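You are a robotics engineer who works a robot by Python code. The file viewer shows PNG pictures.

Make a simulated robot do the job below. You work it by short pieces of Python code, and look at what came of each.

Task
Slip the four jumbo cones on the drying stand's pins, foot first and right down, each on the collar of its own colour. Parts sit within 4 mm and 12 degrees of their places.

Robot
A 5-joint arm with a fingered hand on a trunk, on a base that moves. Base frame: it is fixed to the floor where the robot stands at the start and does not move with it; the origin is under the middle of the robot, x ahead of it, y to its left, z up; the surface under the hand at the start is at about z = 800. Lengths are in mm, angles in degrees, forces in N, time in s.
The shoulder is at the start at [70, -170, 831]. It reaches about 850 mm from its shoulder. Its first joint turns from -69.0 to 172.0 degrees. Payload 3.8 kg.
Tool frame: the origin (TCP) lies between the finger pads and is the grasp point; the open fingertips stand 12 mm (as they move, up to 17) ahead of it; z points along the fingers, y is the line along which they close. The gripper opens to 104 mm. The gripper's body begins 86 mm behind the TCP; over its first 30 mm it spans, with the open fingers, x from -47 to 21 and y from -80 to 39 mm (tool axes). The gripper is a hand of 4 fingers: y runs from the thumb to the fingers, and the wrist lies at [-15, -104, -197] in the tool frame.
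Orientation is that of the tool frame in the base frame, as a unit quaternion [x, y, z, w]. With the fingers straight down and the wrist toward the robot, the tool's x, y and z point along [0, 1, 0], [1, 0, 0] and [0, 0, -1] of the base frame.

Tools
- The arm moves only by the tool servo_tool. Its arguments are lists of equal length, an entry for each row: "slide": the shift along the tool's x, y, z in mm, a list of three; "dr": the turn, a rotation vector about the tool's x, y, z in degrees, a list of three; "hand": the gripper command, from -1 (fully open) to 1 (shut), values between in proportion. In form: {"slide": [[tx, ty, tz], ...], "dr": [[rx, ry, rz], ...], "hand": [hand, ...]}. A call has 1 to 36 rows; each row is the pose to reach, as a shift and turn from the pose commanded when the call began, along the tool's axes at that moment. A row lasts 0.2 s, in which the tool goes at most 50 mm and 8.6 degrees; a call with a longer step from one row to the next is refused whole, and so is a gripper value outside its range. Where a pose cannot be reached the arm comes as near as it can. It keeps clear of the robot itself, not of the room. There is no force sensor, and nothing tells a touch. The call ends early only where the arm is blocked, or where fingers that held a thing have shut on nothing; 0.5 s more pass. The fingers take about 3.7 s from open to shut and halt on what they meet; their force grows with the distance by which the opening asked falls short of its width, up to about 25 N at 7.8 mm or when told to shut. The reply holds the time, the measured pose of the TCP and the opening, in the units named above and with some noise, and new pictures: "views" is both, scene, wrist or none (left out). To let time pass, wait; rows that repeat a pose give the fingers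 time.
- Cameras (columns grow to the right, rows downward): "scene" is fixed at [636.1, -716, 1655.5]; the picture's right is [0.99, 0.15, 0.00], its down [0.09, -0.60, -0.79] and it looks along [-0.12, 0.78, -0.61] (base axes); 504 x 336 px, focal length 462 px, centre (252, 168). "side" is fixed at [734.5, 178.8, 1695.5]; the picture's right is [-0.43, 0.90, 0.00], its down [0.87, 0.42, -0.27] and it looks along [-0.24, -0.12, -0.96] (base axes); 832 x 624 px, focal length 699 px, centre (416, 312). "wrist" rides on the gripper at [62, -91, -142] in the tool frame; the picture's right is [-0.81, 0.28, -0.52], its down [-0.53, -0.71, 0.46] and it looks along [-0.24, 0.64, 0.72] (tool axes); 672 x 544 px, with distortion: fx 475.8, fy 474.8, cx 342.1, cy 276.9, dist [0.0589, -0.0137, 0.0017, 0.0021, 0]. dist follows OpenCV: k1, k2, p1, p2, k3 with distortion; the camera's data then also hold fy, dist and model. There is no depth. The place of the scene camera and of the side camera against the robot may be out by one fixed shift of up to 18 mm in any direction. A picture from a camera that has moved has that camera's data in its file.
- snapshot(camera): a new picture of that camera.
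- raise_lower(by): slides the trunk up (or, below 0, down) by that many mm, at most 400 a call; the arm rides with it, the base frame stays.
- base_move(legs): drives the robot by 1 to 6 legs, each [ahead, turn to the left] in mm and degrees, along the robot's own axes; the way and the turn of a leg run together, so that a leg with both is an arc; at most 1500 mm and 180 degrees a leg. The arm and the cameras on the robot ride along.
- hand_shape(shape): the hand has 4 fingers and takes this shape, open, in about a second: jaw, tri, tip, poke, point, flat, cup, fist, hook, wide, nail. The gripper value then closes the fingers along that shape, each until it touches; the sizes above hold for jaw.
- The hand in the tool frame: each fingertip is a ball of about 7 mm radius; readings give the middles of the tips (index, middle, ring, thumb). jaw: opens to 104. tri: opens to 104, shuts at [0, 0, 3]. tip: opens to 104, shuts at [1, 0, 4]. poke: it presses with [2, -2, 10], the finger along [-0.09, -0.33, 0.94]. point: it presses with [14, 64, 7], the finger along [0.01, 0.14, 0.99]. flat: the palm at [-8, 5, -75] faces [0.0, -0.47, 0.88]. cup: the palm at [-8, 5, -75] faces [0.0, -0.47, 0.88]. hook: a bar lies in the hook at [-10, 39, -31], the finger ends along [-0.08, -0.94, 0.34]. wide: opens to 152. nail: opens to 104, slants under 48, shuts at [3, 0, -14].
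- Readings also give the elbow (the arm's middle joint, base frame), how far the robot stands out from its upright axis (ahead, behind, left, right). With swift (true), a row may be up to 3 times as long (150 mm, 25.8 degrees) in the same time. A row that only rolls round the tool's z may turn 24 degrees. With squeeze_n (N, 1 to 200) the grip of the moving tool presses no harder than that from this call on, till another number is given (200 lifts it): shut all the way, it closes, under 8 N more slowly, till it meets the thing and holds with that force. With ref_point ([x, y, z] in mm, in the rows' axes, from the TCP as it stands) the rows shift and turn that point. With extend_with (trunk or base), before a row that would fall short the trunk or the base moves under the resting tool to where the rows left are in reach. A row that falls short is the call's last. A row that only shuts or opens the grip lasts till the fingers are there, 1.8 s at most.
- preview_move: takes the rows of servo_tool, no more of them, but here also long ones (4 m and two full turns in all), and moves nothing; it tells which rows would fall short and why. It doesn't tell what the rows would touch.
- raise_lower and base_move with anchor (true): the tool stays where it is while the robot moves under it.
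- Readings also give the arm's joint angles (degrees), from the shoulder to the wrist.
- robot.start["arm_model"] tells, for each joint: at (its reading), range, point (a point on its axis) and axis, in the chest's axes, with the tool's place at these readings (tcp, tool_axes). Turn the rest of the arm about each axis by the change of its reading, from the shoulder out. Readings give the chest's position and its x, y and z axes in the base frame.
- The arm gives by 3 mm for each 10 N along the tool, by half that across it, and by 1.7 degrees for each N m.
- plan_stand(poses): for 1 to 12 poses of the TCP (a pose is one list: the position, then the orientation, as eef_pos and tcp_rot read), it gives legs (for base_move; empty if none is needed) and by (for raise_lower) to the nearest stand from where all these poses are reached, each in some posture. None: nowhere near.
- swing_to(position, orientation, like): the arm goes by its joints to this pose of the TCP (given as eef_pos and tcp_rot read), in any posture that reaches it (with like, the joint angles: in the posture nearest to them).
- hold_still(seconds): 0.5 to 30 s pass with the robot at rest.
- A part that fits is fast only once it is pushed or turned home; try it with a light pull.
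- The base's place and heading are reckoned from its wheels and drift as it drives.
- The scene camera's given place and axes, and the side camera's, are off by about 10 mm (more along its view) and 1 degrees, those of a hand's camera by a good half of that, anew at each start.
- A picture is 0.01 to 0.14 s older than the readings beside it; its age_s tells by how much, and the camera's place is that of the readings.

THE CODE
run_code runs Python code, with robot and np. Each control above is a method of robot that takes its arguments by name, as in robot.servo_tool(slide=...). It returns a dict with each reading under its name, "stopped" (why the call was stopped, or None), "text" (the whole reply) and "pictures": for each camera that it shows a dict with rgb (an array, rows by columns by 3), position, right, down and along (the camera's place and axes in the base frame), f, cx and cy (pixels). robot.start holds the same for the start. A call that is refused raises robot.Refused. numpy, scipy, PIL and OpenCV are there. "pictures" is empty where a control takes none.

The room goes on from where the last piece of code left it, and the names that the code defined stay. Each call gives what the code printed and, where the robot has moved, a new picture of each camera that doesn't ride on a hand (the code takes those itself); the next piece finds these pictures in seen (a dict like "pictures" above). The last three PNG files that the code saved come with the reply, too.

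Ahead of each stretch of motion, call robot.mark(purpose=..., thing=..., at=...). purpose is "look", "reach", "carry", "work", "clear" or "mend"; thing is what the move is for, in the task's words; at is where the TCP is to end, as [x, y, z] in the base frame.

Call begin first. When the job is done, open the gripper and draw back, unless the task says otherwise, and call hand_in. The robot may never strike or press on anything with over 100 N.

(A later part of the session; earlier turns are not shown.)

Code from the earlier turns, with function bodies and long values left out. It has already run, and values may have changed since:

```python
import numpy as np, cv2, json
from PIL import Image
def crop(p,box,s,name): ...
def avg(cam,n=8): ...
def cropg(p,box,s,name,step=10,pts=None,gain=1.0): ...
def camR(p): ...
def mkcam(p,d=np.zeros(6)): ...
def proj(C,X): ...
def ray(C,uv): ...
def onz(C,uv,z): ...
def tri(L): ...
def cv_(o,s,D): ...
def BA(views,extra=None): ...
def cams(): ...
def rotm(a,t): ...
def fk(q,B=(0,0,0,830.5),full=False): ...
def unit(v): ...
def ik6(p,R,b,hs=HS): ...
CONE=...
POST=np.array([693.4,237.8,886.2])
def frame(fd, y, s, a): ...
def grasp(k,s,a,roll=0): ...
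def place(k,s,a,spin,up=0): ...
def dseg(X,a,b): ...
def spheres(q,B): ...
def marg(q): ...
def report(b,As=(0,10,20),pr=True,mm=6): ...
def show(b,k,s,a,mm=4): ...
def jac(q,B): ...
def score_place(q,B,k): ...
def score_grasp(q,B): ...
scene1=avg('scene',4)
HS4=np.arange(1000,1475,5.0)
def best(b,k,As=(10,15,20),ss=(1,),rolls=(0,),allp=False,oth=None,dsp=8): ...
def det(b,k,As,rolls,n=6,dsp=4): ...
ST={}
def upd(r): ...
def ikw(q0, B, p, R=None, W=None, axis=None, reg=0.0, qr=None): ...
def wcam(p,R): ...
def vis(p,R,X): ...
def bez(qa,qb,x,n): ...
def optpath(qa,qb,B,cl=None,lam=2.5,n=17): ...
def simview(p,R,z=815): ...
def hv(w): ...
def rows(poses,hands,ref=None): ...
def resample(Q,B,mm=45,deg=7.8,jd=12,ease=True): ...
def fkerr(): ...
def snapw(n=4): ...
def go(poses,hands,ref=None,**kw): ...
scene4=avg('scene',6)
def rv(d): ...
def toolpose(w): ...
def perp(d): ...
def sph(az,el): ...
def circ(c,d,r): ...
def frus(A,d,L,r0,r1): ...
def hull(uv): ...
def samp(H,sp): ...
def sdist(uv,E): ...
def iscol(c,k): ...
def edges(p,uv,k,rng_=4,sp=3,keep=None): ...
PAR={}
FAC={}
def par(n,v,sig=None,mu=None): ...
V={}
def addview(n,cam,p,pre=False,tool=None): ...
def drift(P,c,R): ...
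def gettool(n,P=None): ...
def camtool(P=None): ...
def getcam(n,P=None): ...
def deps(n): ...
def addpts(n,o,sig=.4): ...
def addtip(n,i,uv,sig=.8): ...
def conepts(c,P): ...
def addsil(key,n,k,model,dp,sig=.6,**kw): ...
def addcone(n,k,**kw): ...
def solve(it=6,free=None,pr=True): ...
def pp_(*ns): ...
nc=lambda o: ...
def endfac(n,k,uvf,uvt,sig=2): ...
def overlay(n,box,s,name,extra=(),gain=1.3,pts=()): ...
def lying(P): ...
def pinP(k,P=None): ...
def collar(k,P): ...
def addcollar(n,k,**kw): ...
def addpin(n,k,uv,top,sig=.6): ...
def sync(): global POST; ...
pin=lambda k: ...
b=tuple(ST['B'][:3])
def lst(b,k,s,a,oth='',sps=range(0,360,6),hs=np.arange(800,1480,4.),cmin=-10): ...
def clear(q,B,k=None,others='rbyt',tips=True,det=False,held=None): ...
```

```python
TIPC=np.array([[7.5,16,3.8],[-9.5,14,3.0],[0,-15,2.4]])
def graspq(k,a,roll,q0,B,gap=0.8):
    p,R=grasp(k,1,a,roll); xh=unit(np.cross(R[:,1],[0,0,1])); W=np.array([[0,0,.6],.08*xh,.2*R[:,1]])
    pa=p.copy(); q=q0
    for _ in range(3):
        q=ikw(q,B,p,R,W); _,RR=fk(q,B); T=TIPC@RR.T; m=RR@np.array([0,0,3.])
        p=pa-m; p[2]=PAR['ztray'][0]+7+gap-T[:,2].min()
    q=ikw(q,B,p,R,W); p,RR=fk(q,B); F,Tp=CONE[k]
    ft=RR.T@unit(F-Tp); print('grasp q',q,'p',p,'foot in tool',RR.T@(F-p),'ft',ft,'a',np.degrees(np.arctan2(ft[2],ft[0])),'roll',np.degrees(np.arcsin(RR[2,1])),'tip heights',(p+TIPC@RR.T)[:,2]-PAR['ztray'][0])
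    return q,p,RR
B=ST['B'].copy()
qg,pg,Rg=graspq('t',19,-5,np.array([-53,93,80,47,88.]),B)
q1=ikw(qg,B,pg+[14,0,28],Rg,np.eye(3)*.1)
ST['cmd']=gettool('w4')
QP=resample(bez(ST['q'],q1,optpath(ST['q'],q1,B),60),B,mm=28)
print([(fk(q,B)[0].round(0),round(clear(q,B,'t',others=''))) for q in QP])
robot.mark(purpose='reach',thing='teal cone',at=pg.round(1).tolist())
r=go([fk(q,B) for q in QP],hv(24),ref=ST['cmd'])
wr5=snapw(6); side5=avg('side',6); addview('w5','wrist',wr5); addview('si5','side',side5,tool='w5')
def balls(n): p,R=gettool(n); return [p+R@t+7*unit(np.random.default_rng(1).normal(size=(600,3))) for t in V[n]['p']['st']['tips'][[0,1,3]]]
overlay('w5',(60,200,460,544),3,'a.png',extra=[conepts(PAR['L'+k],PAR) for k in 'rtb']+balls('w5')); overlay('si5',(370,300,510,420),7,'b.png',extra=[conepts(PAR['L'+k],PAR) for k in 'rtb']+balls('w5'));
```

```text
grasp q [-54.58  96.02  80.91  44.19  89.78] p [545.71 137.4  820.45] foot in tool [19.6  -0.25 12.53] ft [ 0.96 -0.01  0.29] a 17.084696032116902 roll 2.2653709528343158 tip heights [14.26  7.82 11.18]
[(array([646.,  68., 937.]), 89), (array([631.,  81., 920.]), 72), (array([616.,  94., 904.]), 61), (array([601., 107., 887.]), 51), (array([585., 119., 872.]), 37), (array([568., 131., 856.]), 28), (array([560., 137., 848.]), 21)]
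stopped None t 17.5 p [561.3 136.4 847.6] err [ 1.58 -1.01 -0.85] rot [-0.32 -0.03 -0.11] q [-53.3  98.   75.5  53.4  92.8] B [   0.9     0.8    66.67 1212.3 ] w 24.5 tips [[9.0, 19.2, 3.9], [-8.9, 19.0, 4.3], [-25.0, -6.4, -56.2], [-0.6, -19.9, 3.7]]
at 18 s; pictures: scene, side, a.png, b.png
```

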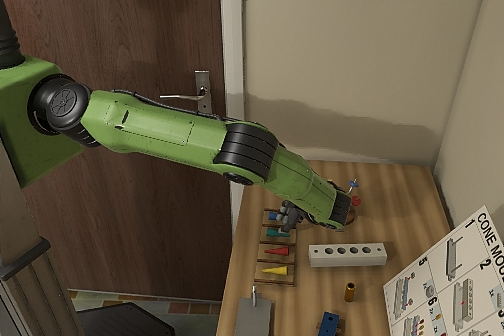

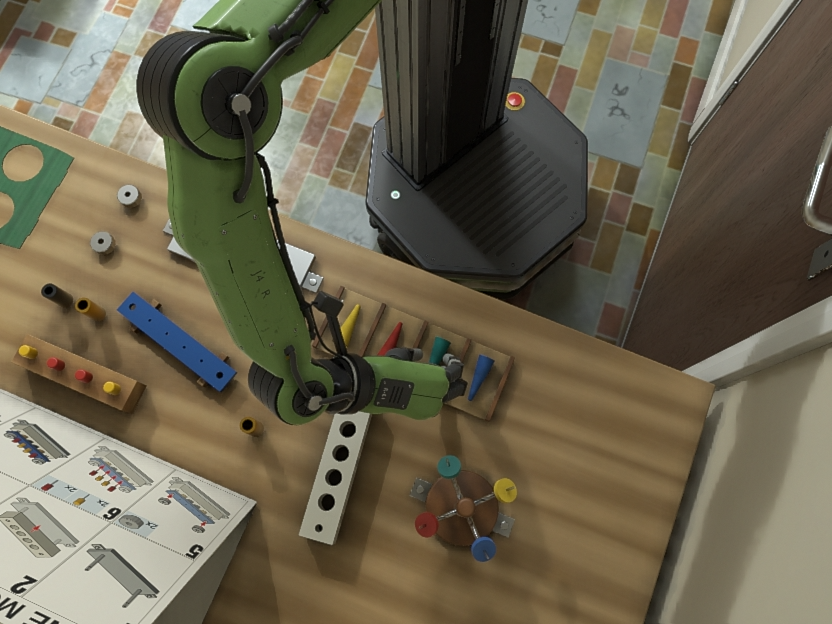

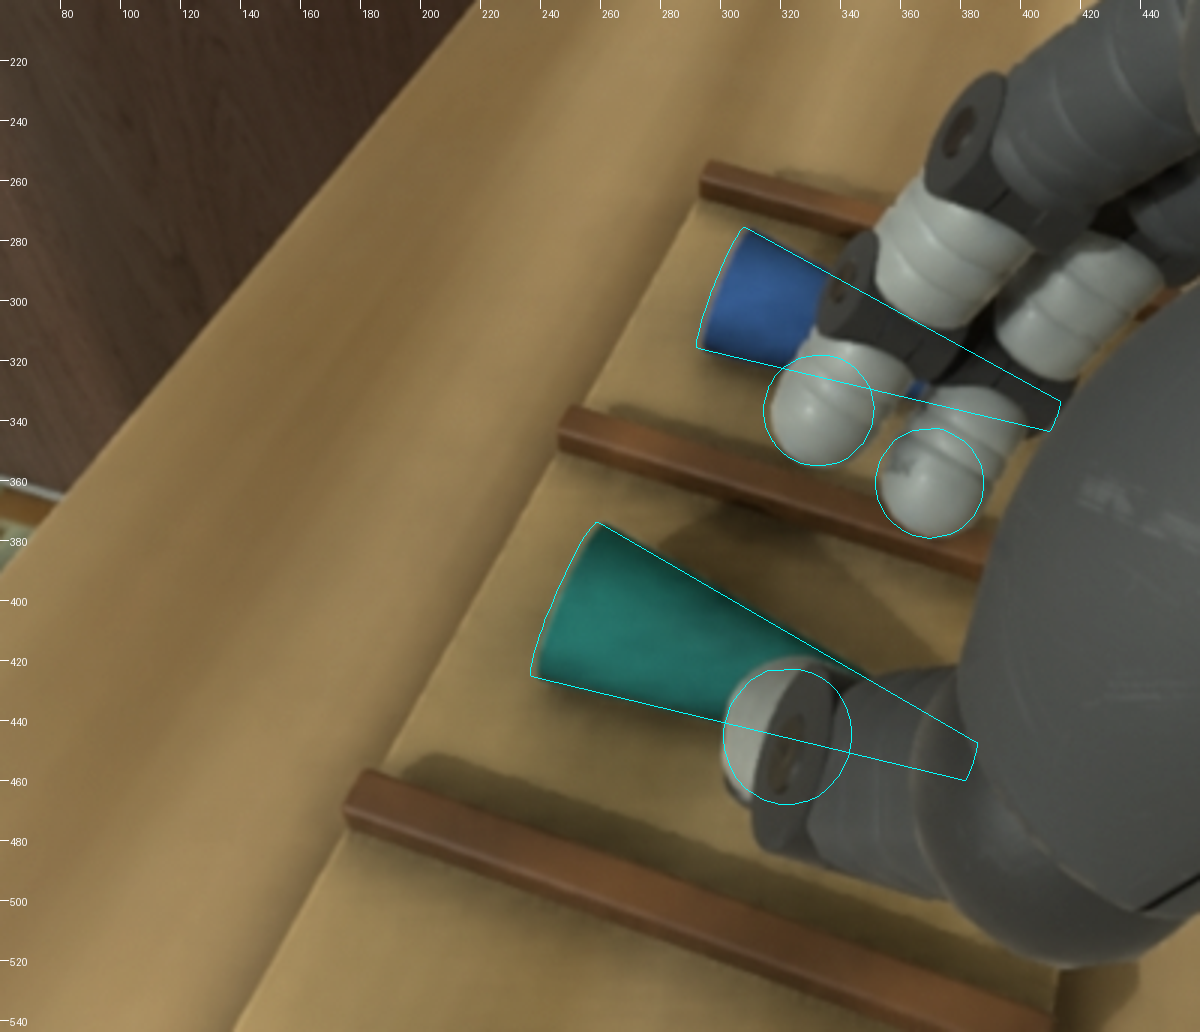

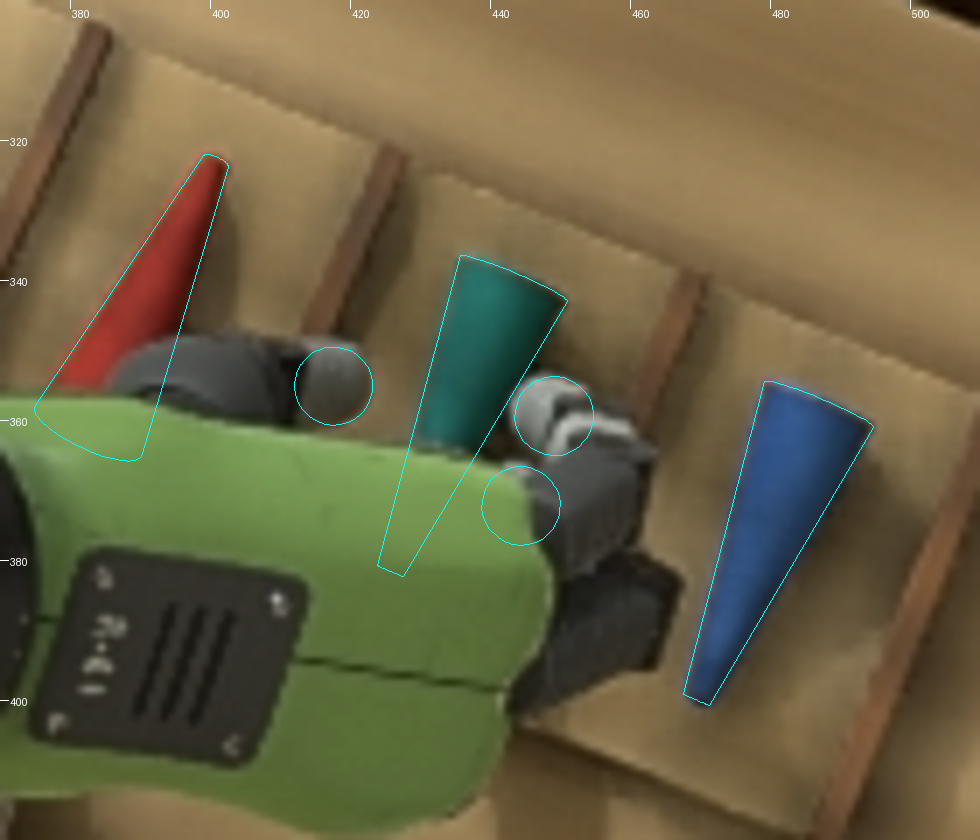

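```python
print(addcone('w5','t',sp=7,keep=lambda a:a[0]<296 or (a[0]<325 and a[1]<414)),addcone('w5','b',sp=7,keep=lambda a:a[0]<320))
addtip('w5',0,(60+824/3,200+411/3),1.2);addtip('w5',1,(60+932/3,200+485/3),1.2)
addtip('w2',0,(330+284/9,220+409/9),1.5);addtip('w2',1,(330+568/9,220+605/9),1.5)
addtip('w4',0,(70+1014.5/3.8,240+356.5/3.8),1.5);addtip('w4',1,(70+1153/3.8,240+439/3.8),1.5)
addtip('si5',0,(370+554/7,300+414/7),.5)
solve(4); sync(); pp_('wrist','Lt','ztray','nw5','cdim')
TIPC=np.array([[9,16,3.9],[-8.9,14,4.3],[-.6,-15,3.7]])
B=ST['B'].copy()
qg,pg,Rg=graspq('t',20,-5,qg,B)
cur=gettool('w5'); print('cur',cur[0],cur[0]-ST['cmd'][0])
def lin(q0,q1,B,fr):
    (p0,_),(p1,_)=fk(q0,B),fk(q1,B); out=[]
    for f in fr:
        q=q0+(q1-q0)*f; R=fk(q,B)[1]; out.append(fk(ikw(q,B,p0+(p1-p0)*f,R,np.eye(3)*.3),B))
    return out
qc=ikw(ST['q'],B,cur[0],cur[1],np.eye(3))
r=go(lin(qc,qg,B,[.25,.55,.8,.94,1]),hv(24),ref=cur)
wr6=snapw(6); addview('w6','wrist',wr6)
overlay('w6',(160,200,460,500),3.4,'a.png',extra=[conepts(PAR['L'+k],PAR) for k in 'tb']+balls('w6'));
```

```text
28 11
step 0.137 worst [(('pt', 'wnm', 'sc'), np.float64(2.0)), (('pin', 'b', 1, 'si'), np.float64(1.6)), (('tip', 1, 'w4'), np.float64(1.3)), (('sil', 'Ct', 'si'), np.float64(1.2)), (('pin', 't', 0, 'sc'), np.float64(1.1)), (('tip', 0, 'w4'), np.float64(1.1)), (('pin', 'y', 1, 'si'), np.float64(1.1))]
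wrist [ 1.62 -3.98  7.95  0.95 -0.14 -0.03] +- [0.47 0.39 0.78 0.09 0.12 0.11]
Lt [522.95 136.48 817.44   2.75  -7.22] +- [0.52 0.63 0.82 0.33 0.45]
ztray [806.66] +- [0.83]
nw5 [-0.25 -0.04 -0.09  0.02  0.03 -0.01] +- [0.41 0.41 0.43 0.1  0.1  0.09]
cdim [58.85 10.88  2.56] +- [0.27 0.05 0.07]
grasp q [-54.74  96.46  80.74  44.5   90.47] p [546.01 137.48 821.7 ] foot in tool [19.11 -0.27 13.61] ft [ 0.95 -0.01  0.31] a 17.782915295987518 roll 1.8148694659181568 tip heights [15.82  7.83 10.96]
cur [560.48 137.43 848.31] [ 0.76  0.03 -0.14]
stopped None t 18.8 p [544.8 138.2 821.8] err [-1.21  0.72  0.1 ] rot [ 0.41 -0.09 -0.05] q [-54.4  96.3  81.   44.2  90.4] B [   0.8     0.9    66.66 1212.3 ] w 24.5 tips [[9.0, 19.2, 3.9], [-8.9, 19.0, 4.3], [-25.0, -6.4, -56.2], [-0.6, -19.9, 3.7]]
at 19 s; pictures: scene, side, a.png
```

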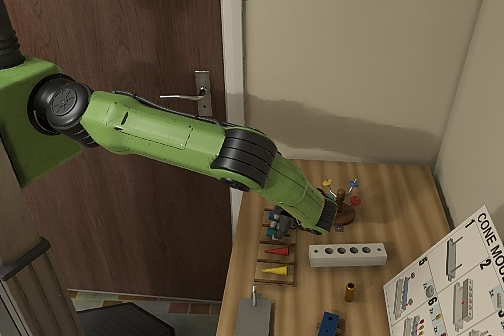

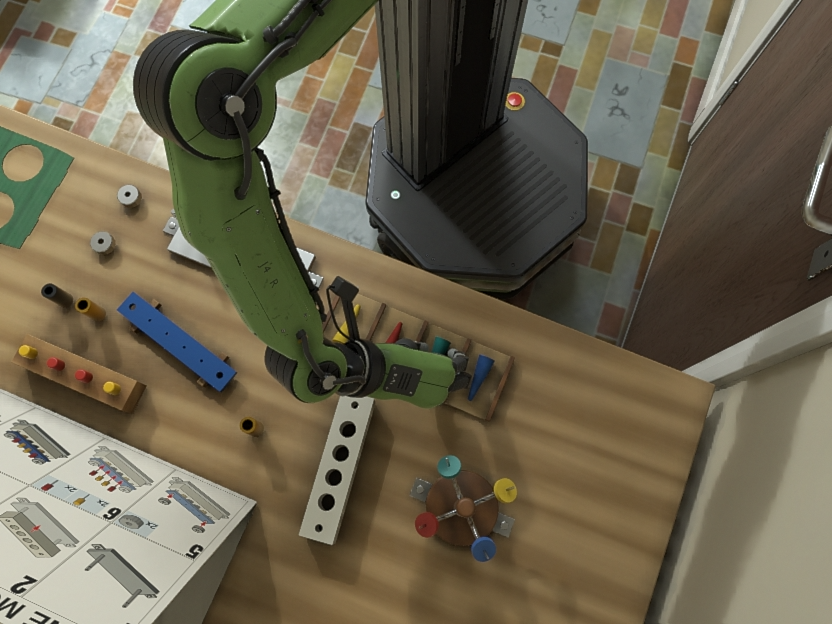

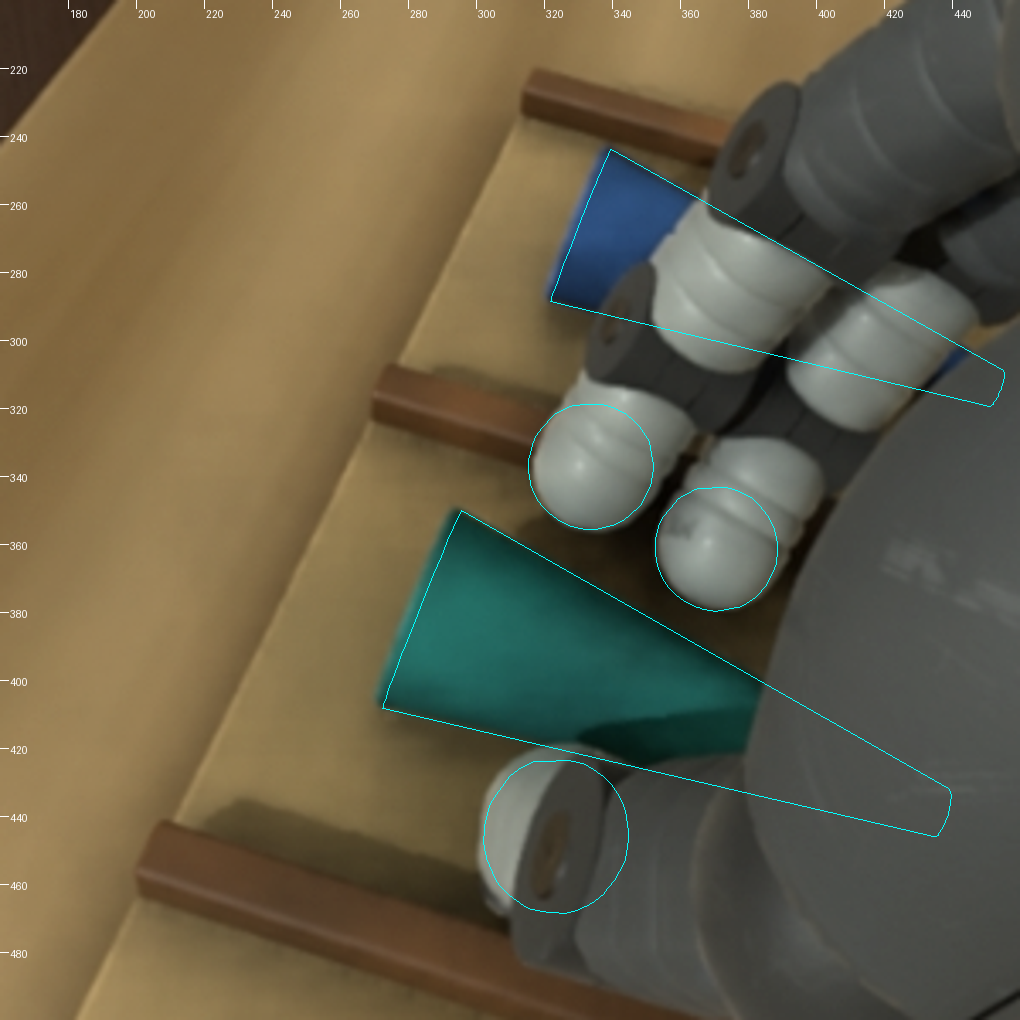

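```python
print(addcone('w6','t',sp=7,keep=lambda a:a[0]<312 or (a[0]<330 and a[1]<390)),addcone('w6','b',sp=7,keep=lambda a:a[0]<335 or (a[0]<358 and a[1]<262)))
solve(3); pp_('wrist','Lt','ztray','nw6'); print(gettool('w6')[0]-ST['cmd'][0])
r=go([ST['cmd']],1,ref=ST['cmd'],squeeze_n=9)
wr7=snapw(6); addview('w7','wrist',wr7)
overlay('w7',(160,200,460,500),3.4,'a.png',extra=[conepts(PAR['L'+k],PAR) for k in 'tb']+balls('w7'));
```

```text
20 10
step 0.083 worst [(('pt', 'wnm', 'sc'), np.float64(2.0)), (('pin', 'b', 1, 'si'), np.float64(1.6)), (('tip', 1, 'w4'), np.float64(1.3)), (('sil', 'Ct', 'si'), np.float64(1.2)), (('pin', 't', 0, 'sc'), np.float64(1.1)), (('pin', 'y', 1, 'si'), np.float64(1.1)), (('tip', 0, 'w4'), np.float64(1.1))]
wrist [ 1.81 -3.95  8.06  0.95 -0.19 -0.02] +- [0.45 0.39 0.77 0.09 0.12 0.11]
Lt [522.55 136.63 817.29   2.55  -6.92] +- [0.42 0.57 0.77 0.31 0.44]
ztray [806.49] +- [0.79]
nw6 [ 0.5   0.02 -0.19  0.02  0.01  0.03] +- [0.34 0.35 0.39 0.1  0.1  0.09]
[-0.84  0.93 -0.08]
stopped None t 20.3 p [545.  138.2 822.3] err [-1.01  0.72  0.6 ] rot [ 0.41 -0.09 -0.05] q [-54.4  96.4  81.   44.4  90.4] B [   0.7     0.8    66.66 1212.3 ] w 8.9 tips [[8.0, 10.3, 4.6], [-8.0, 11.5, 3.6], [-25.0, -6.0, -60.0], [0.1, -14.0, 3.3]]
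at 20 s; pictures: scene, side, a.png
```

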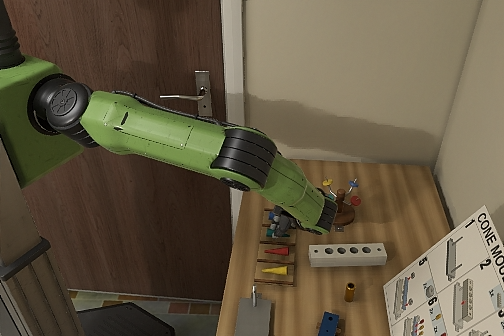

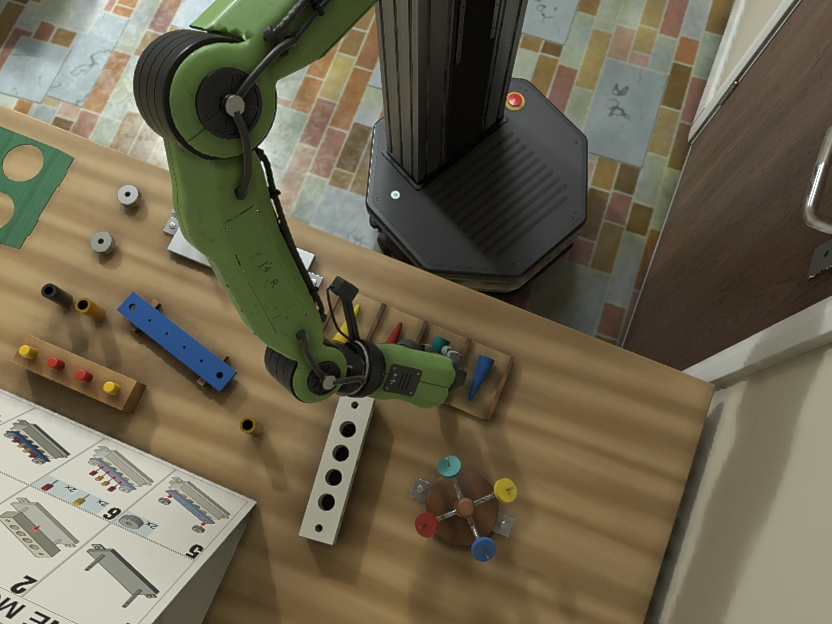

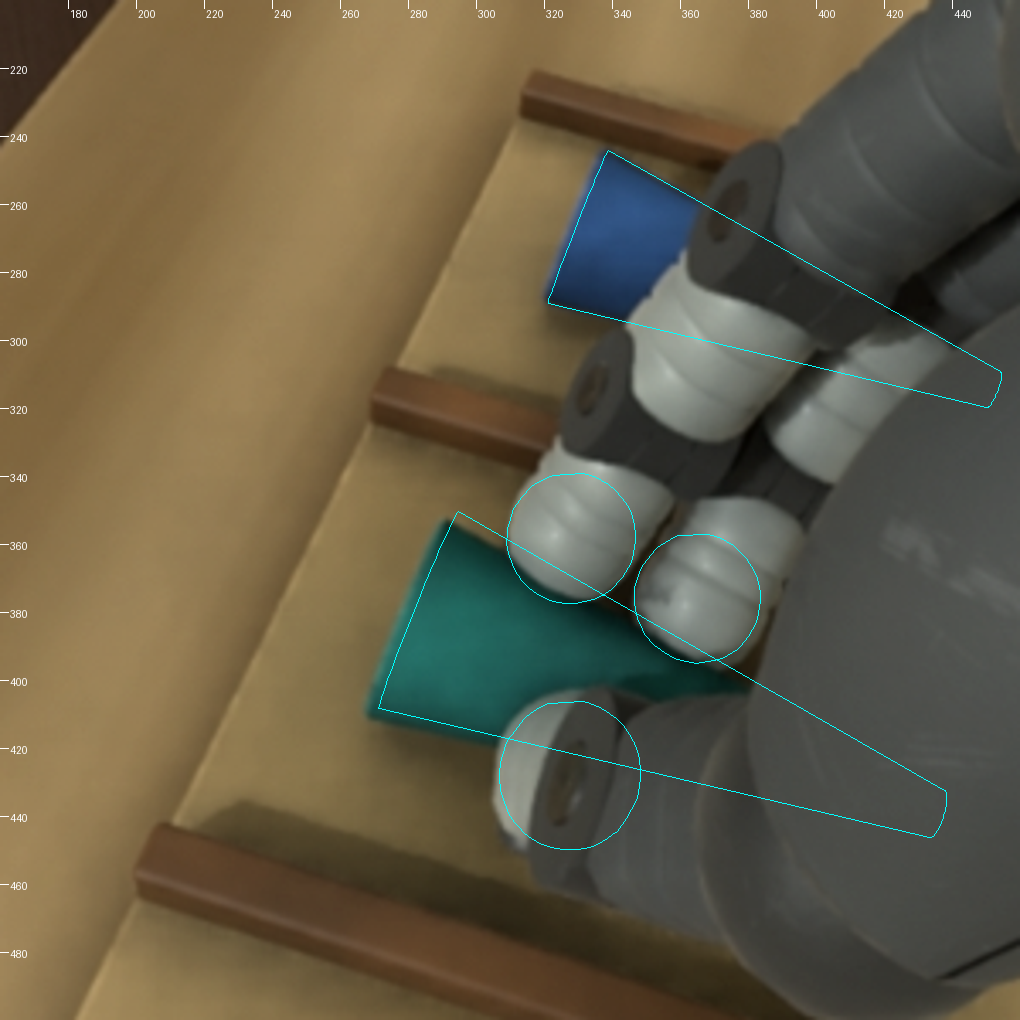

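```python
Pt,dt=pin('t')
robot.mark(purpose='carry',thing='teal cone',at=(Pt+22*dt).round(1).tolist())
q1=ikw(qg,B,pg+[3,0,22],Rg,np.eye(3)*.1)
r=go(lin(qg,q1,B,[.15,.45,.8,1]),1,ref=ST['cmd'])
wr8=snapw(6); addview('w8','wrist',wr8)
overlay('w8',(160,200,460,500),3.4,'a.png',extra=balls('w8'));
```

```text
stopped stopped in row 4: the held thing left the tool; the commanded pose is now the measured one t 21.7 p [548.2 137.7 843.9] err [-0.81  0.22  0.21] rot [ 0.23  0.02 -0.05] q [-53.6  97.5  77.5  52.3  92.5] B [   0.8     0.9    66.67 1212.3 ] w 0.0 tips [[9.2, 4.3, 4.2], [-9.4, 4.0, 4.5], [-24.7, -7.1, -55.3], [-0.7, -6.0, 3.2]]
at 22 s; pictures: scene, side, a.png
```

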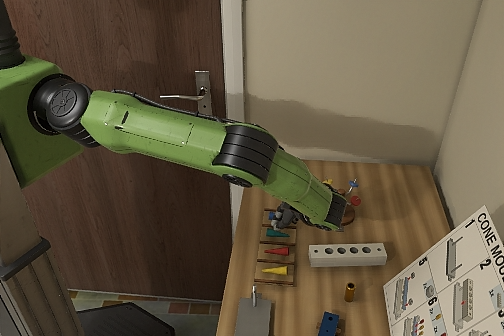

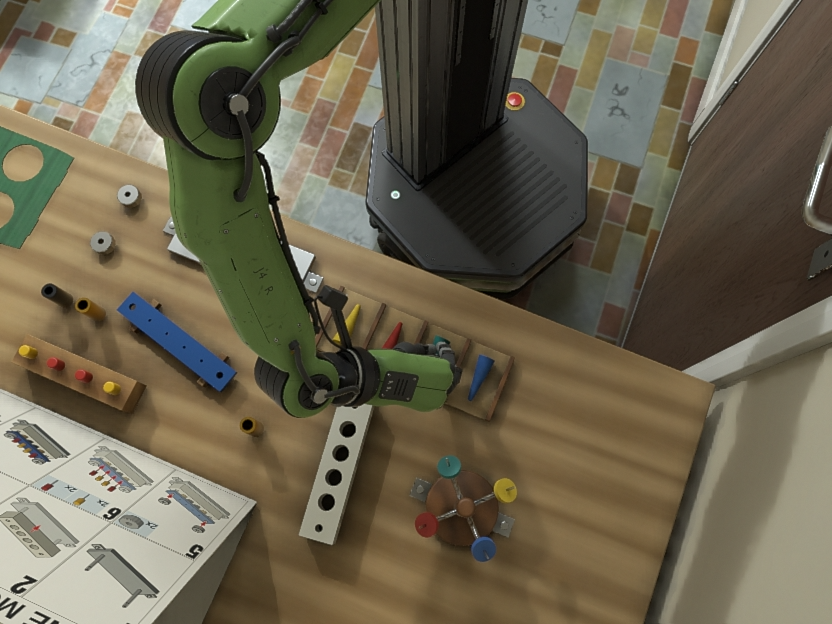

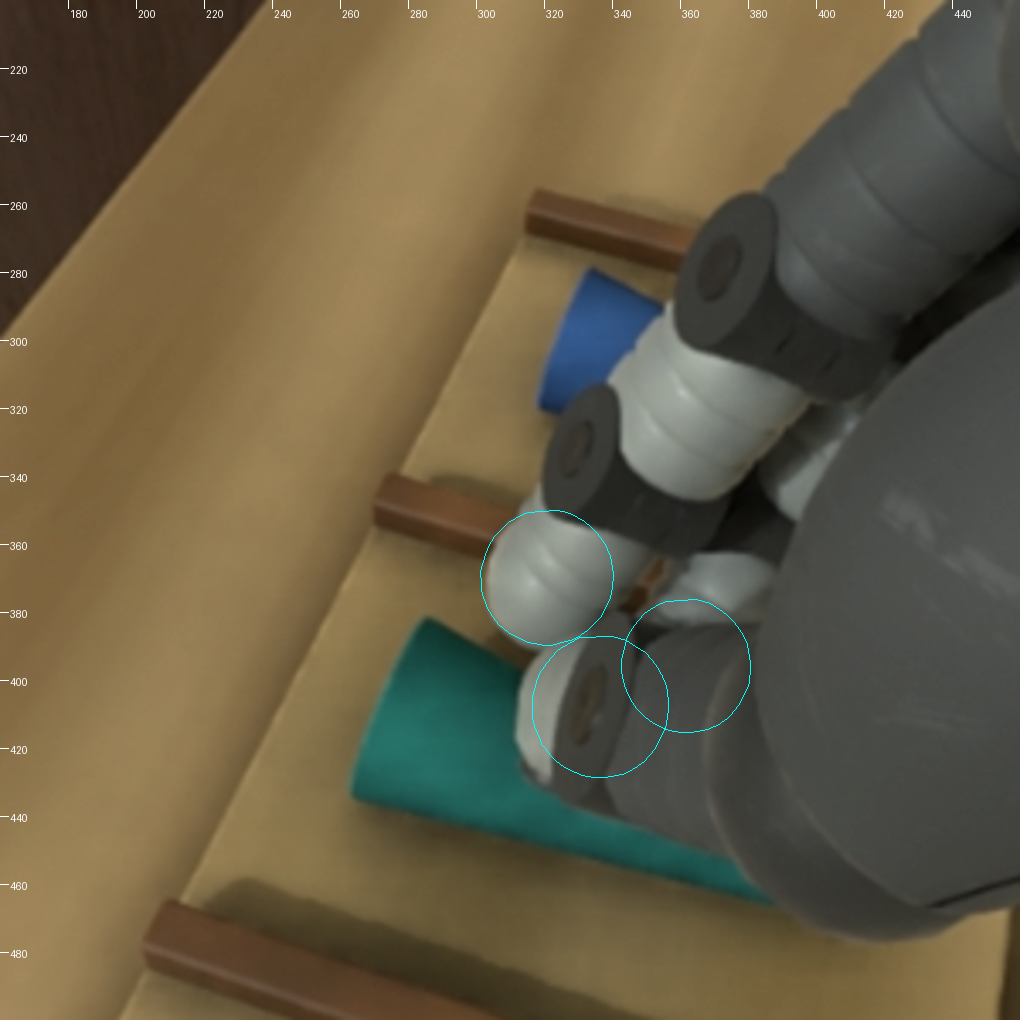

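```python
side8=avg('side',10); scene8=avg('scene',16); addview('si8','side',side8,tool='w8'); addview('sc8','scene',scene8,tool='w8'); addview('sc4','scene',scene4,tool='w4')
a1=overlay('sc8',(260,198,305,243),15,'a.png',extra=[conepts(PAR['L'+k],PAR) for k in 'tb']+balls('w8'),gain=1.7)
a2=overlay('sc4',(302,192,347,237),15,'a.png',extra=balls('w4'),gain=1.7)
Image.fromarray(np.hstack([np.array(a1),np.array(a2)])).save('a.png')
overlay('si8',(415,325,470,375),16,'b.png',extra=[conepts(PAR['L'+k],PAR) for k in 'tb']+balls('w8'),gain=1.7)
cropg(wr7,(255,320,400,460),7,'c.png',10,gain=2.2);
```

```text
at 22 s; pictures: a.png, b.png, c.png
```

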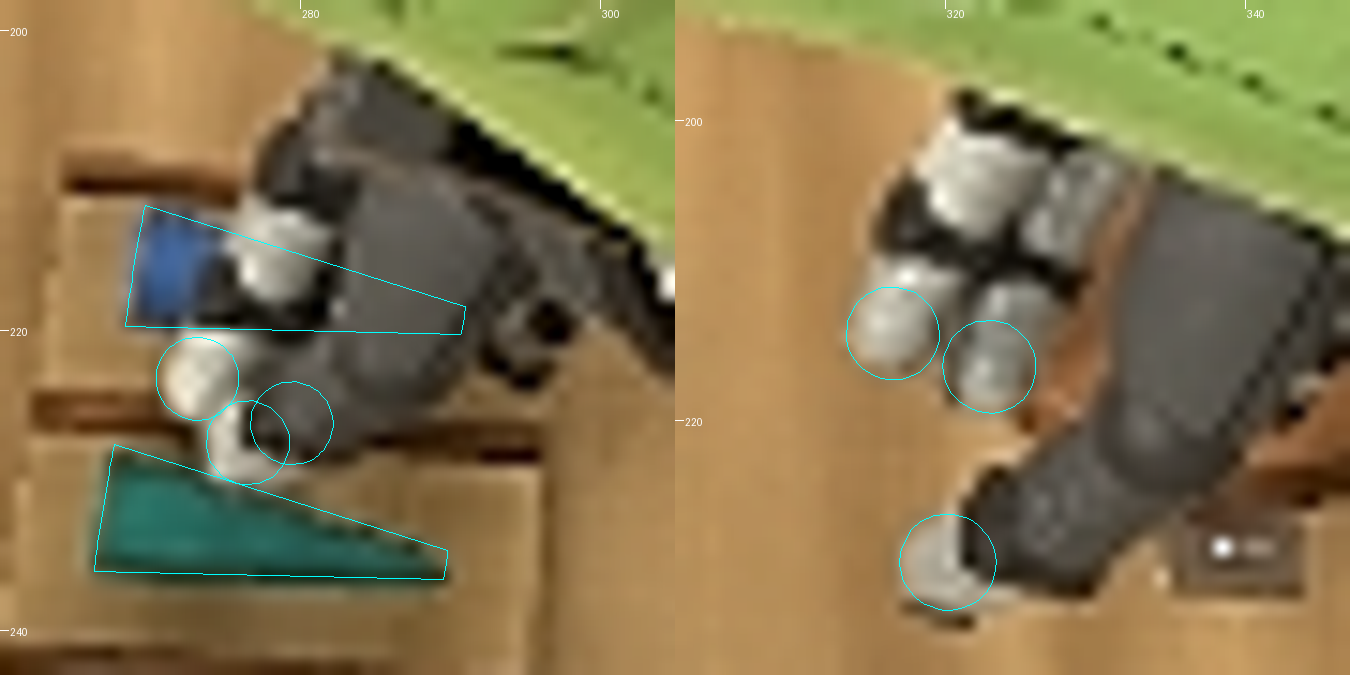

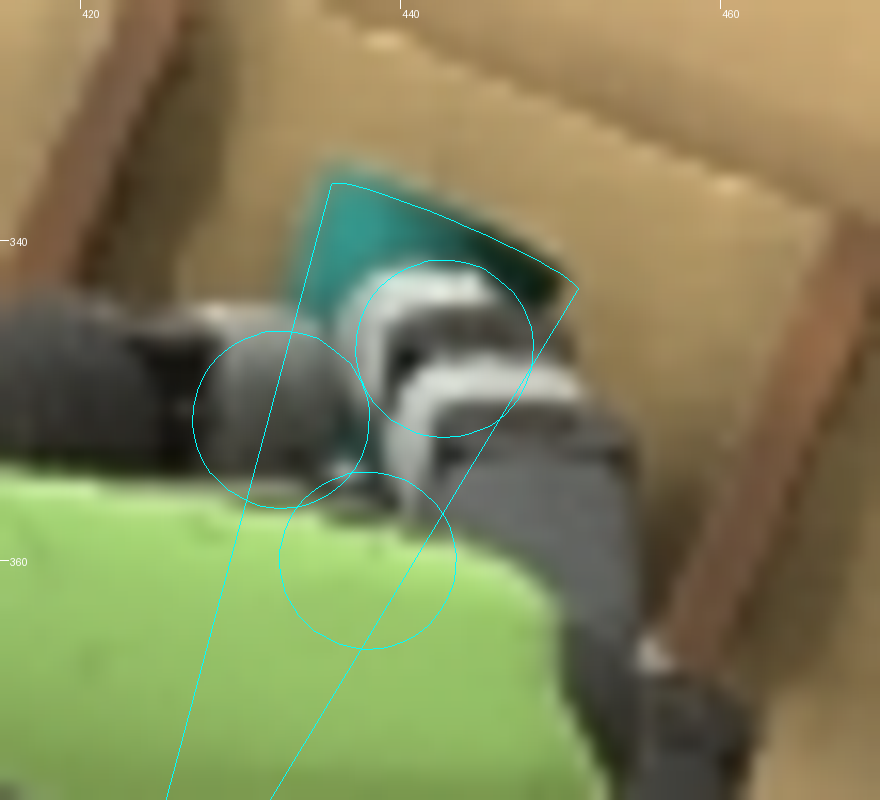

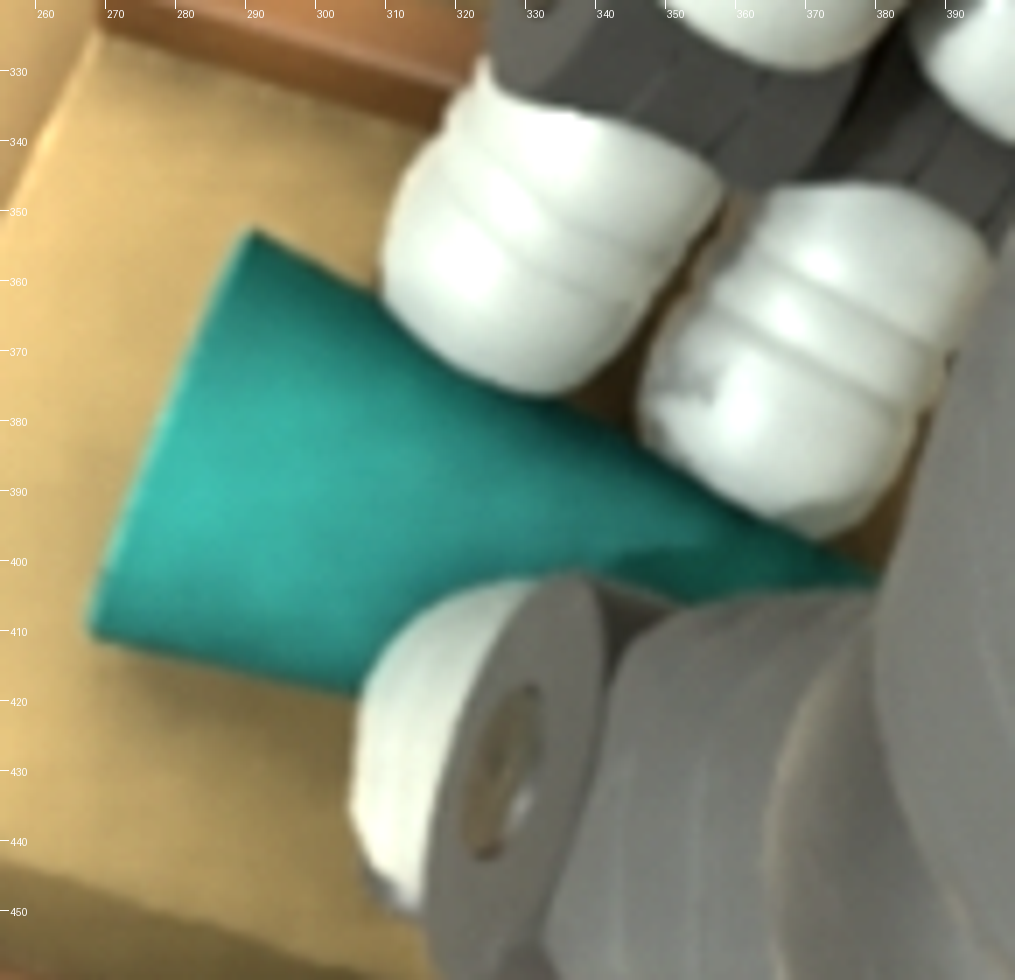

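```python
def conedist(c,X):
    F=c[:3];d=sph(c[3],c[4]);L,r0,r1=PAR['cdim']; s=(X-F)@d; v=X-F-s*d; rho=np.linalg.norm(v)
    return round(s,1),round((rho-(r0+(r1-r0)*s/L))*np.cos(np.arctan((r0-r1)/L)),1),round(np.degrees(np.arcsin(v[2]/rho)))
def lying1(nm):
    def f(P): c=P[nm]; L,r0,r1=P['cdim']; return np.array([(c[2]-r0*np.cos(np.radians(c[4]))-P['ztray'][0])/.15,(c[4]-P['Lt'][4])/.3])
    FAC['lying',nm]=([nm,'cdim','ztray','Lt'],f)
par('Lt7',PAR['Lt']+[-1,-1.3,0,0,0]); lying1('Lt7'); par('Lt8',PAR['Lt']+[-1,-1.5,0,0,0]); lying1('Lt8')
for it in range(2):
    print(addsil('Lt7','w7','t',lambda P:conepts(P['Lt7'],P),['Lt7','cdim'],sp=5,keep=lambda a:a[0]<303 or (338<a[0]<378 and a[1]<405)),addcone('w7','b',sp=7,keep=lambda a:a[0]<335 or (a[0]<358 and a[1]<262)))
    print(addsil('Lt8','w8','t',lambda P:conepts(P['Lt8'],P),['Lt8','cdim'],sp=5,keep=lambda a:a[0]<305 or (a[0]<380 and a[1]>440)),addcone('w8','b',sp=7,keep=lambda a:a[0]<322 or (a[0]<350 and a[1]<300)))
    print(addsil('Lt8','sc8','t',lambda P:conepts(P['Lt8'],P),['Lt8','cdim'],sp=3,rng_=2))
    solve(3)
addtip('sc4',0,(302+(891-675)/15,192+330/15),.3);addtip('sc4',1,(302+(989-675)/15,192+366/15),.3);addtip('sc8',0,(260+198/15,198+377/15),.3)
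solve(3); pp_('wrist','Lt','Lt7','Lt8','ztray','cdim','nw7','nw8')
p7,R7=gettool('w7'); rayd=unit(p7-getcam('w7')['c'])
for dl in(0,1,2,3,4,5): print(dl,[conedist(PAR['Lt7']+np.r_[rayd*dl,0,0],p7+R7@t) for t in wr7['st']['tips'][[0,1,3]]])
# ring knuckles
addview('sc1','scene',scene1,tool='w0'); p0_,R0__=gettool('w0'); C=getcam('sc1')
for nm,uv,x in(('pip',(632,700),-35),('dip',(528,682),-30),('tip',(497,620),-25.4)):
    d=R0__.T@ray(C,(220+uv[0]/7,100+uv[1]/7)); c=R0__.T@(C['c']-p0_); print(nm,c+d*(x-c[0])/d[0],d/d[0])
p8,R8=gettool('w8'); C=getcam('sc8')
for nm,uv,y in(('k',(545,318),8),('k2',(535,345),30)):
    d=R8.T@ray(C,(260+uv[0]/15,198+uv[1]/15)); c=R8.T@(C['c']-p8); print(nm,c+d*(y-c[1])/d[1])
```

```text
32 12
40 8
17
step 0.12 worst [(('pt', 'wnm', 'sc'), np.float64(2.0)), (('pin', 'b', 1, 'si'), np.float64(1.6)), (('tip', 1, 'w4'), np.float64(1.3)), ('lying', np.float64(1.3)), (('sil', 'Ct', 'si'), np.float64(1.2)), (('pin', 't', 0, 'sc'), np.float64(1.1)), (('pin', 'y', 1, 'si'), np.float64(1.1))]
32 11
40 9
17
step 0.184 worst [(('pt', 'wnm', 'sc'), np.float64(2.0)), (('pin', 'b', 1, 'si'), np.float64(1.6)), (('tip', 1, 'w4'), np.float64(1.3)), ('lying', np.float64(1.3)), (('sil', 'Ct', 'si'), np.float64(1.2)), (('pin', 't', 0, 'sc'), np.float64(1.1)), (('pin', 'y', 1, 'si'), np.float64(1.1))]
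step 0.004 worst [(('pt', 'wnm', 'sc'), np.float64(1.9)), (('pin', 'b', 1, 'si'), np.float64(1.6)), (('tip', 1, 'w4'), np.float64(1.3)), ('lying', np.float64(1.3)), (('sil', 'Ct', 'si'), np.float64(1.2)), (('pin', 't', 0, 'sc'), np.float64(1.1)), (('pin', 'y', 1, 'si'), np.float64(1.1))]
wrist [ 1.92 -3.89  8.06  0.95 -0.22 -0.02] +- [0.44 0.38 0.76 0.08 0.11 0.11]
Lt [522.41 136.7  817.17   2.34  -6.43] +- [0.35 0.54 0.7  0.3  0.41]
Lt7 [522.02 135.31 817.25   2.82  -6.27] +- [0.38 0.55 0.71 0.46 0.49]
Lt8 [521.64 135.66 817.23   1.49  -6.4 ] +- [0.38 0.56 0.71 0.33 0.49]
ztray [806.38] +- [0.71]
cdim [58.91 10.91  2.56] +- [0.26 0.05 0.06]
nw7 [ 0.31  0.16 -0.17  0.    0.02 -0.02] +- [0.28 0.38 0.38 0.1  0.1  0.1 ]
nw8 [ 0.18 -0.17 -0.15 -0.02 -0.    0.  ] +- [0.28 0.37 0.39 0.1  0.1  0.1 ]
0 [(np.float64(13.5), np.float64(4.9), 25), (np.float64(29.0), np.float64(7.0), 8), (np.float64(21.2), np.float64(4.4), 17)]
1 [(np.float64(13.4), np.float64(4.8), 29), (np.float64(28.9), np.float64(6.7), 11), (np.float64(21.1), np.float64(5.1), 20)]
2 [(np.float64(13.3), np.float64(4.8), 34), (np.float64(28.8), np.float64(6.4), 16), (np.float64(21.1), np.float64(5.9), 23)]
3 [(np.float64(13.3), np.float64(4.9), 38), (np.float64(28.7), np.float64(6.1), 20), (np.float64(21.0), np.float64(6.7), 25)]
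4 [(np.float64(13.2), np.float64(5.0), 42), (np.float64(28.7), np.float64(6.0), 24), (np.float64(20.9), np.float64(7.5), 27)]
5 [(np.float64(13.1), np.float64(5.2), 45), (np.float64(28.6), np.float64(5.9), 28), (np.float64(20.8), np.float64(8.3), 29)]
pip [-35.    28.49 -33.91] [ 1.   -0.    0.85]
dip [-30.     1.27 -32.53] [ 1.   -0.04  0.85]
tip [-25.4   -7.84 -48.66] [ 1.   -0.06  0.82]
k [-33.48   8.   -37.48]
k2 [-46.92  30.   -11.19]
at 22 s; pictures: none, as the robot has not moved
```

```python
c=PAR['Lt8']; CONE['t']=(c[:3].copy(),c[:3]+PAR['cdim'][0]*sph(c[3],c[4])); GD=19.5
robot.mark(purpose='mend',thing='teal cone',at=[543,136,818])
r=robot.hand_shape(shape='tip'); upd(r); print(r['text'])
for a in(22,24,26):
    for ro in(-4,0): print(a,ro,[(q.round(1),round(h)) for q,h in ik6(grasp('t',1,a,ro)[0]+[1.7,0,3],grasp('t',1,a,ro)[1],tuple(ST['B'][:3]),HS4)])
lst(tuple(ST['B'][:3]),'t',1,24,cmin=10)
```

```text
t: 22.6
eef_pos: [548.1, 137.5, 843.7]
tcp_rot: [-0.04, 0.967, 0.016, -0.249]
width: 96.2
shape: tip
fingertips: [[0.6, 54.9, 4.1], [-9.9, -4.7, -44.5], [-24.7, -7.1, -55.3], [0.0, -54.7, 3.2]]
joint angles: [-53.6, 97.4, 0.0, 77.5, 0.0, 52.2, 92.5]
elbow: [514.0, -88.2, 1213.1]
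trunk travel left (down, up): [-665.0, 275.0]
robot x, y, heading: [-2.1, 0.1, 66.8]
stands out: [409.0, 272.0, 309.0, 652.0]
chest position: [0.8, 0.9, 1212.3]
chest axes: [[0.3962, 0.9182, 0.0], [-0.9182, 0.3962, 0.0003], [0.0003, -0.0001, 1.0]]
22 -4 [(array([-53.1,  94.4,  79.3,  48.7,  91.8]), 1199)]
22 0 [(array([-55.3,  97.8,  79.7,  47.4,  94.3]), 1202)]
24 -4 [(array([-52.8,  94.8,  78.2,  51.4,  93.5]), 1191)]
24 0 [(array([-55. ,  98. ,  78.5,  50.2,  95.9]), 1194)]
26 -4 [(array([-52.4,  95.1,  77.1,  54.2,  95.2]), 1183)]
26 0 [(array([-54.6,  98.2,  77.4,  52.9,  97.5]), 1185)]
  a24 sp102 [ -24.  111.  131. -101.   64.] h965 m8 pe11 spn3 spu1 {'table': 19, 'tray': 13, 'lyb': 14} [493. 212. 843.]
  a24 sp102 [ -35.  116.  129. -104.   75.] h1004 m5 pe9 spn2 spu2 {'table': 19, 'tray': 13, 'lyb': 14} [493. 212. 843.]
  a24 sp192 [-19.  60.  61.  64. -43.] h1235 m39 pe7 spn4 spu9 {'table': 14, 'block': 10} [676.  36. 838.]
  a24 sp198 [-21.  65.  62.  66. -41.] h1206 m37 pe7 spn4 spu9 {'table': 21, 'block': 15} [693.  36. 844.]
  a24 sp204 [-22.  71.  63.  70. -40.] h1178 m34 pe7 spn5 spu10 {'block': 19, 'tube': 22} [711.  37. 852.]
  a24 sp210 [-24.  76.  62.  74. -39.] h1149 m30 pe8 spn5 spu10 {'block': 22, 'tube': 24} [727.  41. 859.]
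  a24 sp216 [-24.  82.  61.  79. -37.] h1117 m25 pe8 spn5 spu10 {} [743.  46. 867.]
  a24 sp222 [-25.  87.  59.  85. -36.] h1081 m19 pe8 spn6 spu9 {} [758.  54. 876.]
  a24 sp228 [-24.  93.  56.  91. -34.] h1035 m13 pe8 spn6 spu8 {} [773.  62. 885.]
at 23 s; pictures: scene, side
```

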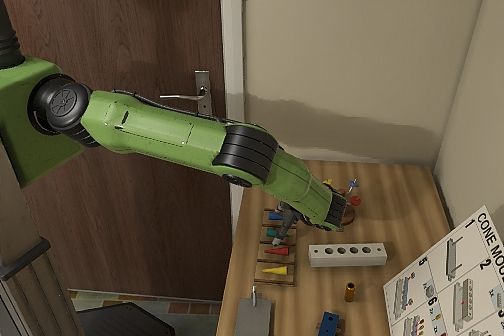

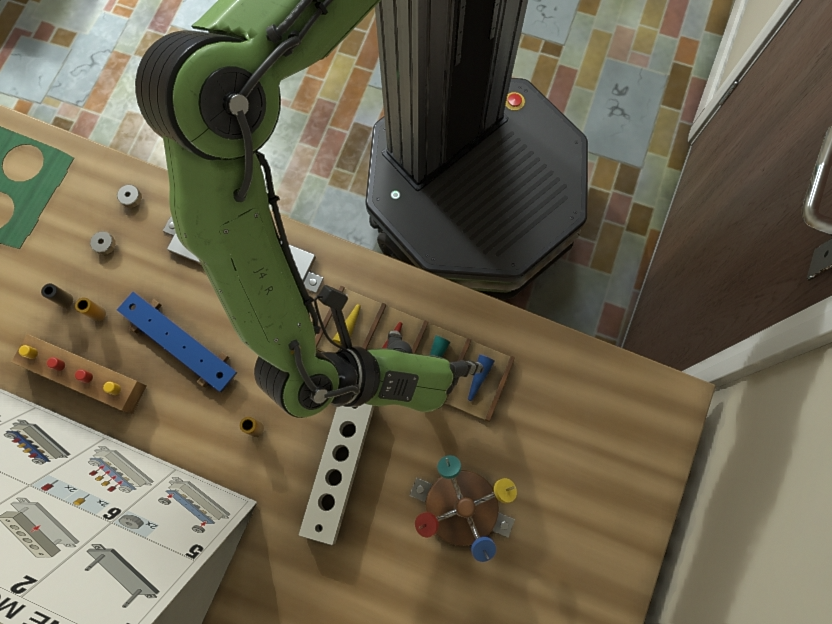

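```python
HSP=np.array([(0,20,4,8),(3,29,-15,10),(7,34,-36,11),(10,20,-72,15),(-10,-5,-45,8),(-11,5,-26,10),(-13,32,-28,11),(-12,20,-72,15),
(-25,-8,-52,8),(-31,3,-33,9),(-34,28,-32,9),(-33,18,-72,15),(0,-21,3,9),(0,-32,-20,11),(0,-38,-50,14),(2,-38,-80,18),(-12,3,-92,35),(-13,-25,-110,35),(-15,-58,-138,42),(-15,-104,-197,60),(62,-94,-146,21)],float)
PC=np.array([0.3,0,3.7]); GD=19
def graspq(k,a,roll,q0,B,dz=-0.6,wr=.08):
    pa,R=grasp(k,1,a,roll); pa=pa+[0,0,dz]; xh=unit(np.cross(R[:,1],[0,0,1])); W=np.array([[0,0,.6],wr*xh,.1*R[:,1]])
    p=pa-R@PC; q=q0
    for _ in range(3):
        q=ikw(q,B,p,R,W); _,RR=fk(q,B); p=pa-RR@PC
    p,RR=fk(q,B); F,Tp=CONE[k]
    ft=RR.T@unit(F-Tp); print('grasp q',q,'p',p,'foot in tool',RR.T@(F-p),'ft',ft,'a',np.degrees(np.arctan2(ft[2],ft[0])).round(1),'y up',np.degrees(np.arcsin(RR[2,1])).round(1),'clear',clear(q,B,k,others='',tips=False))
    return q,p,RR
B=ST['B'].copy(); B2=B-[0,0,0,24]
qg,pg,Rg=graspq('t',25,0,ST['q'],B2)
wr9=snapw(4); addview('w9','wrist',wr9)
print(addsil('Lt8','w9','t',lambda P:conepts(P['Lt8'],P),['Lt8','cdim'],sp=6,keep=lambda a:a[0]<345),addcone('w9','b',sp=7,keep=lambda a:a[0]<335 or (a[0]<390 and a[1]>322)))
solve(3); pp_('Lt8','nw9')
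cur=gettool('w9'); qc=ikw(ST['q'],B,cur[0],cur[1],np.eye(3)); print(cur[0])
n=13
r=go(lin(qc,qg,B,np.linspace(0,1,n+1)[1:]),np.linspace(-1,hv(24),n+1)[1:],ref=cur)
wr10=snapw(4); addview('w10','wrist',wr10)
overlay('w10',(160,200,460,500),3.4,'a.png',extra=[conepts(PAR['L'+k],PAR) for k in ('t8','b')]+balls('w10'));
```

```text
grasp q [-54.74  98.09  77.93  51.71  96.78] p [542.7  136.2  817.51] foot in tool [17.82  0.   11.25] ft [0.91 0.   0.42] a 25.1 y up 0.0 clear 5.03875170827223
35 17
step 0.342 worst [(('pt', 'wnm', 'sc'), np.float64(1.9)), (('pin', 'b', 1, 'si'), np.float64(1.6)), ('lying', np.float64(1.4)), (('tip', 1, 'w4'), np.float64(1.3)), (('sil', 'Ct', 'si'), np.float64(1.2)), (('pin', 't', 0, 'sc'), np.float64(1.1)), (('pin', 'y', 1, 'si'), np.float64(1.1))]
Lt8 [521.65 135.66 817.28   1.43  -6.2 ] +- [0.35 0.51 0.69 0.3  0.47]
nw9 [ 0.05 -0.07 -0.17 -0.    0.01 -0.01] +- [0.25 0.3  0.37 0.1  0.1  0.09]
[547.8  137.89 843.77]
stopped None t 29.0 p [542.6 136.3 841.7] err [-0.1   0.1   0.19] rot [ 0.04 -0.07  0.04] q [-54.7  98.2  77.9  51.8  96.8] B [   0.8     1.     66.66 1212.3 ] w 35.4 tips [[0.7, 26.9, 4.5], [-9.8, -3.1, -47.5], [-24.7, -7.1, -55.3], [-0.3, -22.8, 2.8]]
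at 29 s; pictures: scene, side, a.png
```

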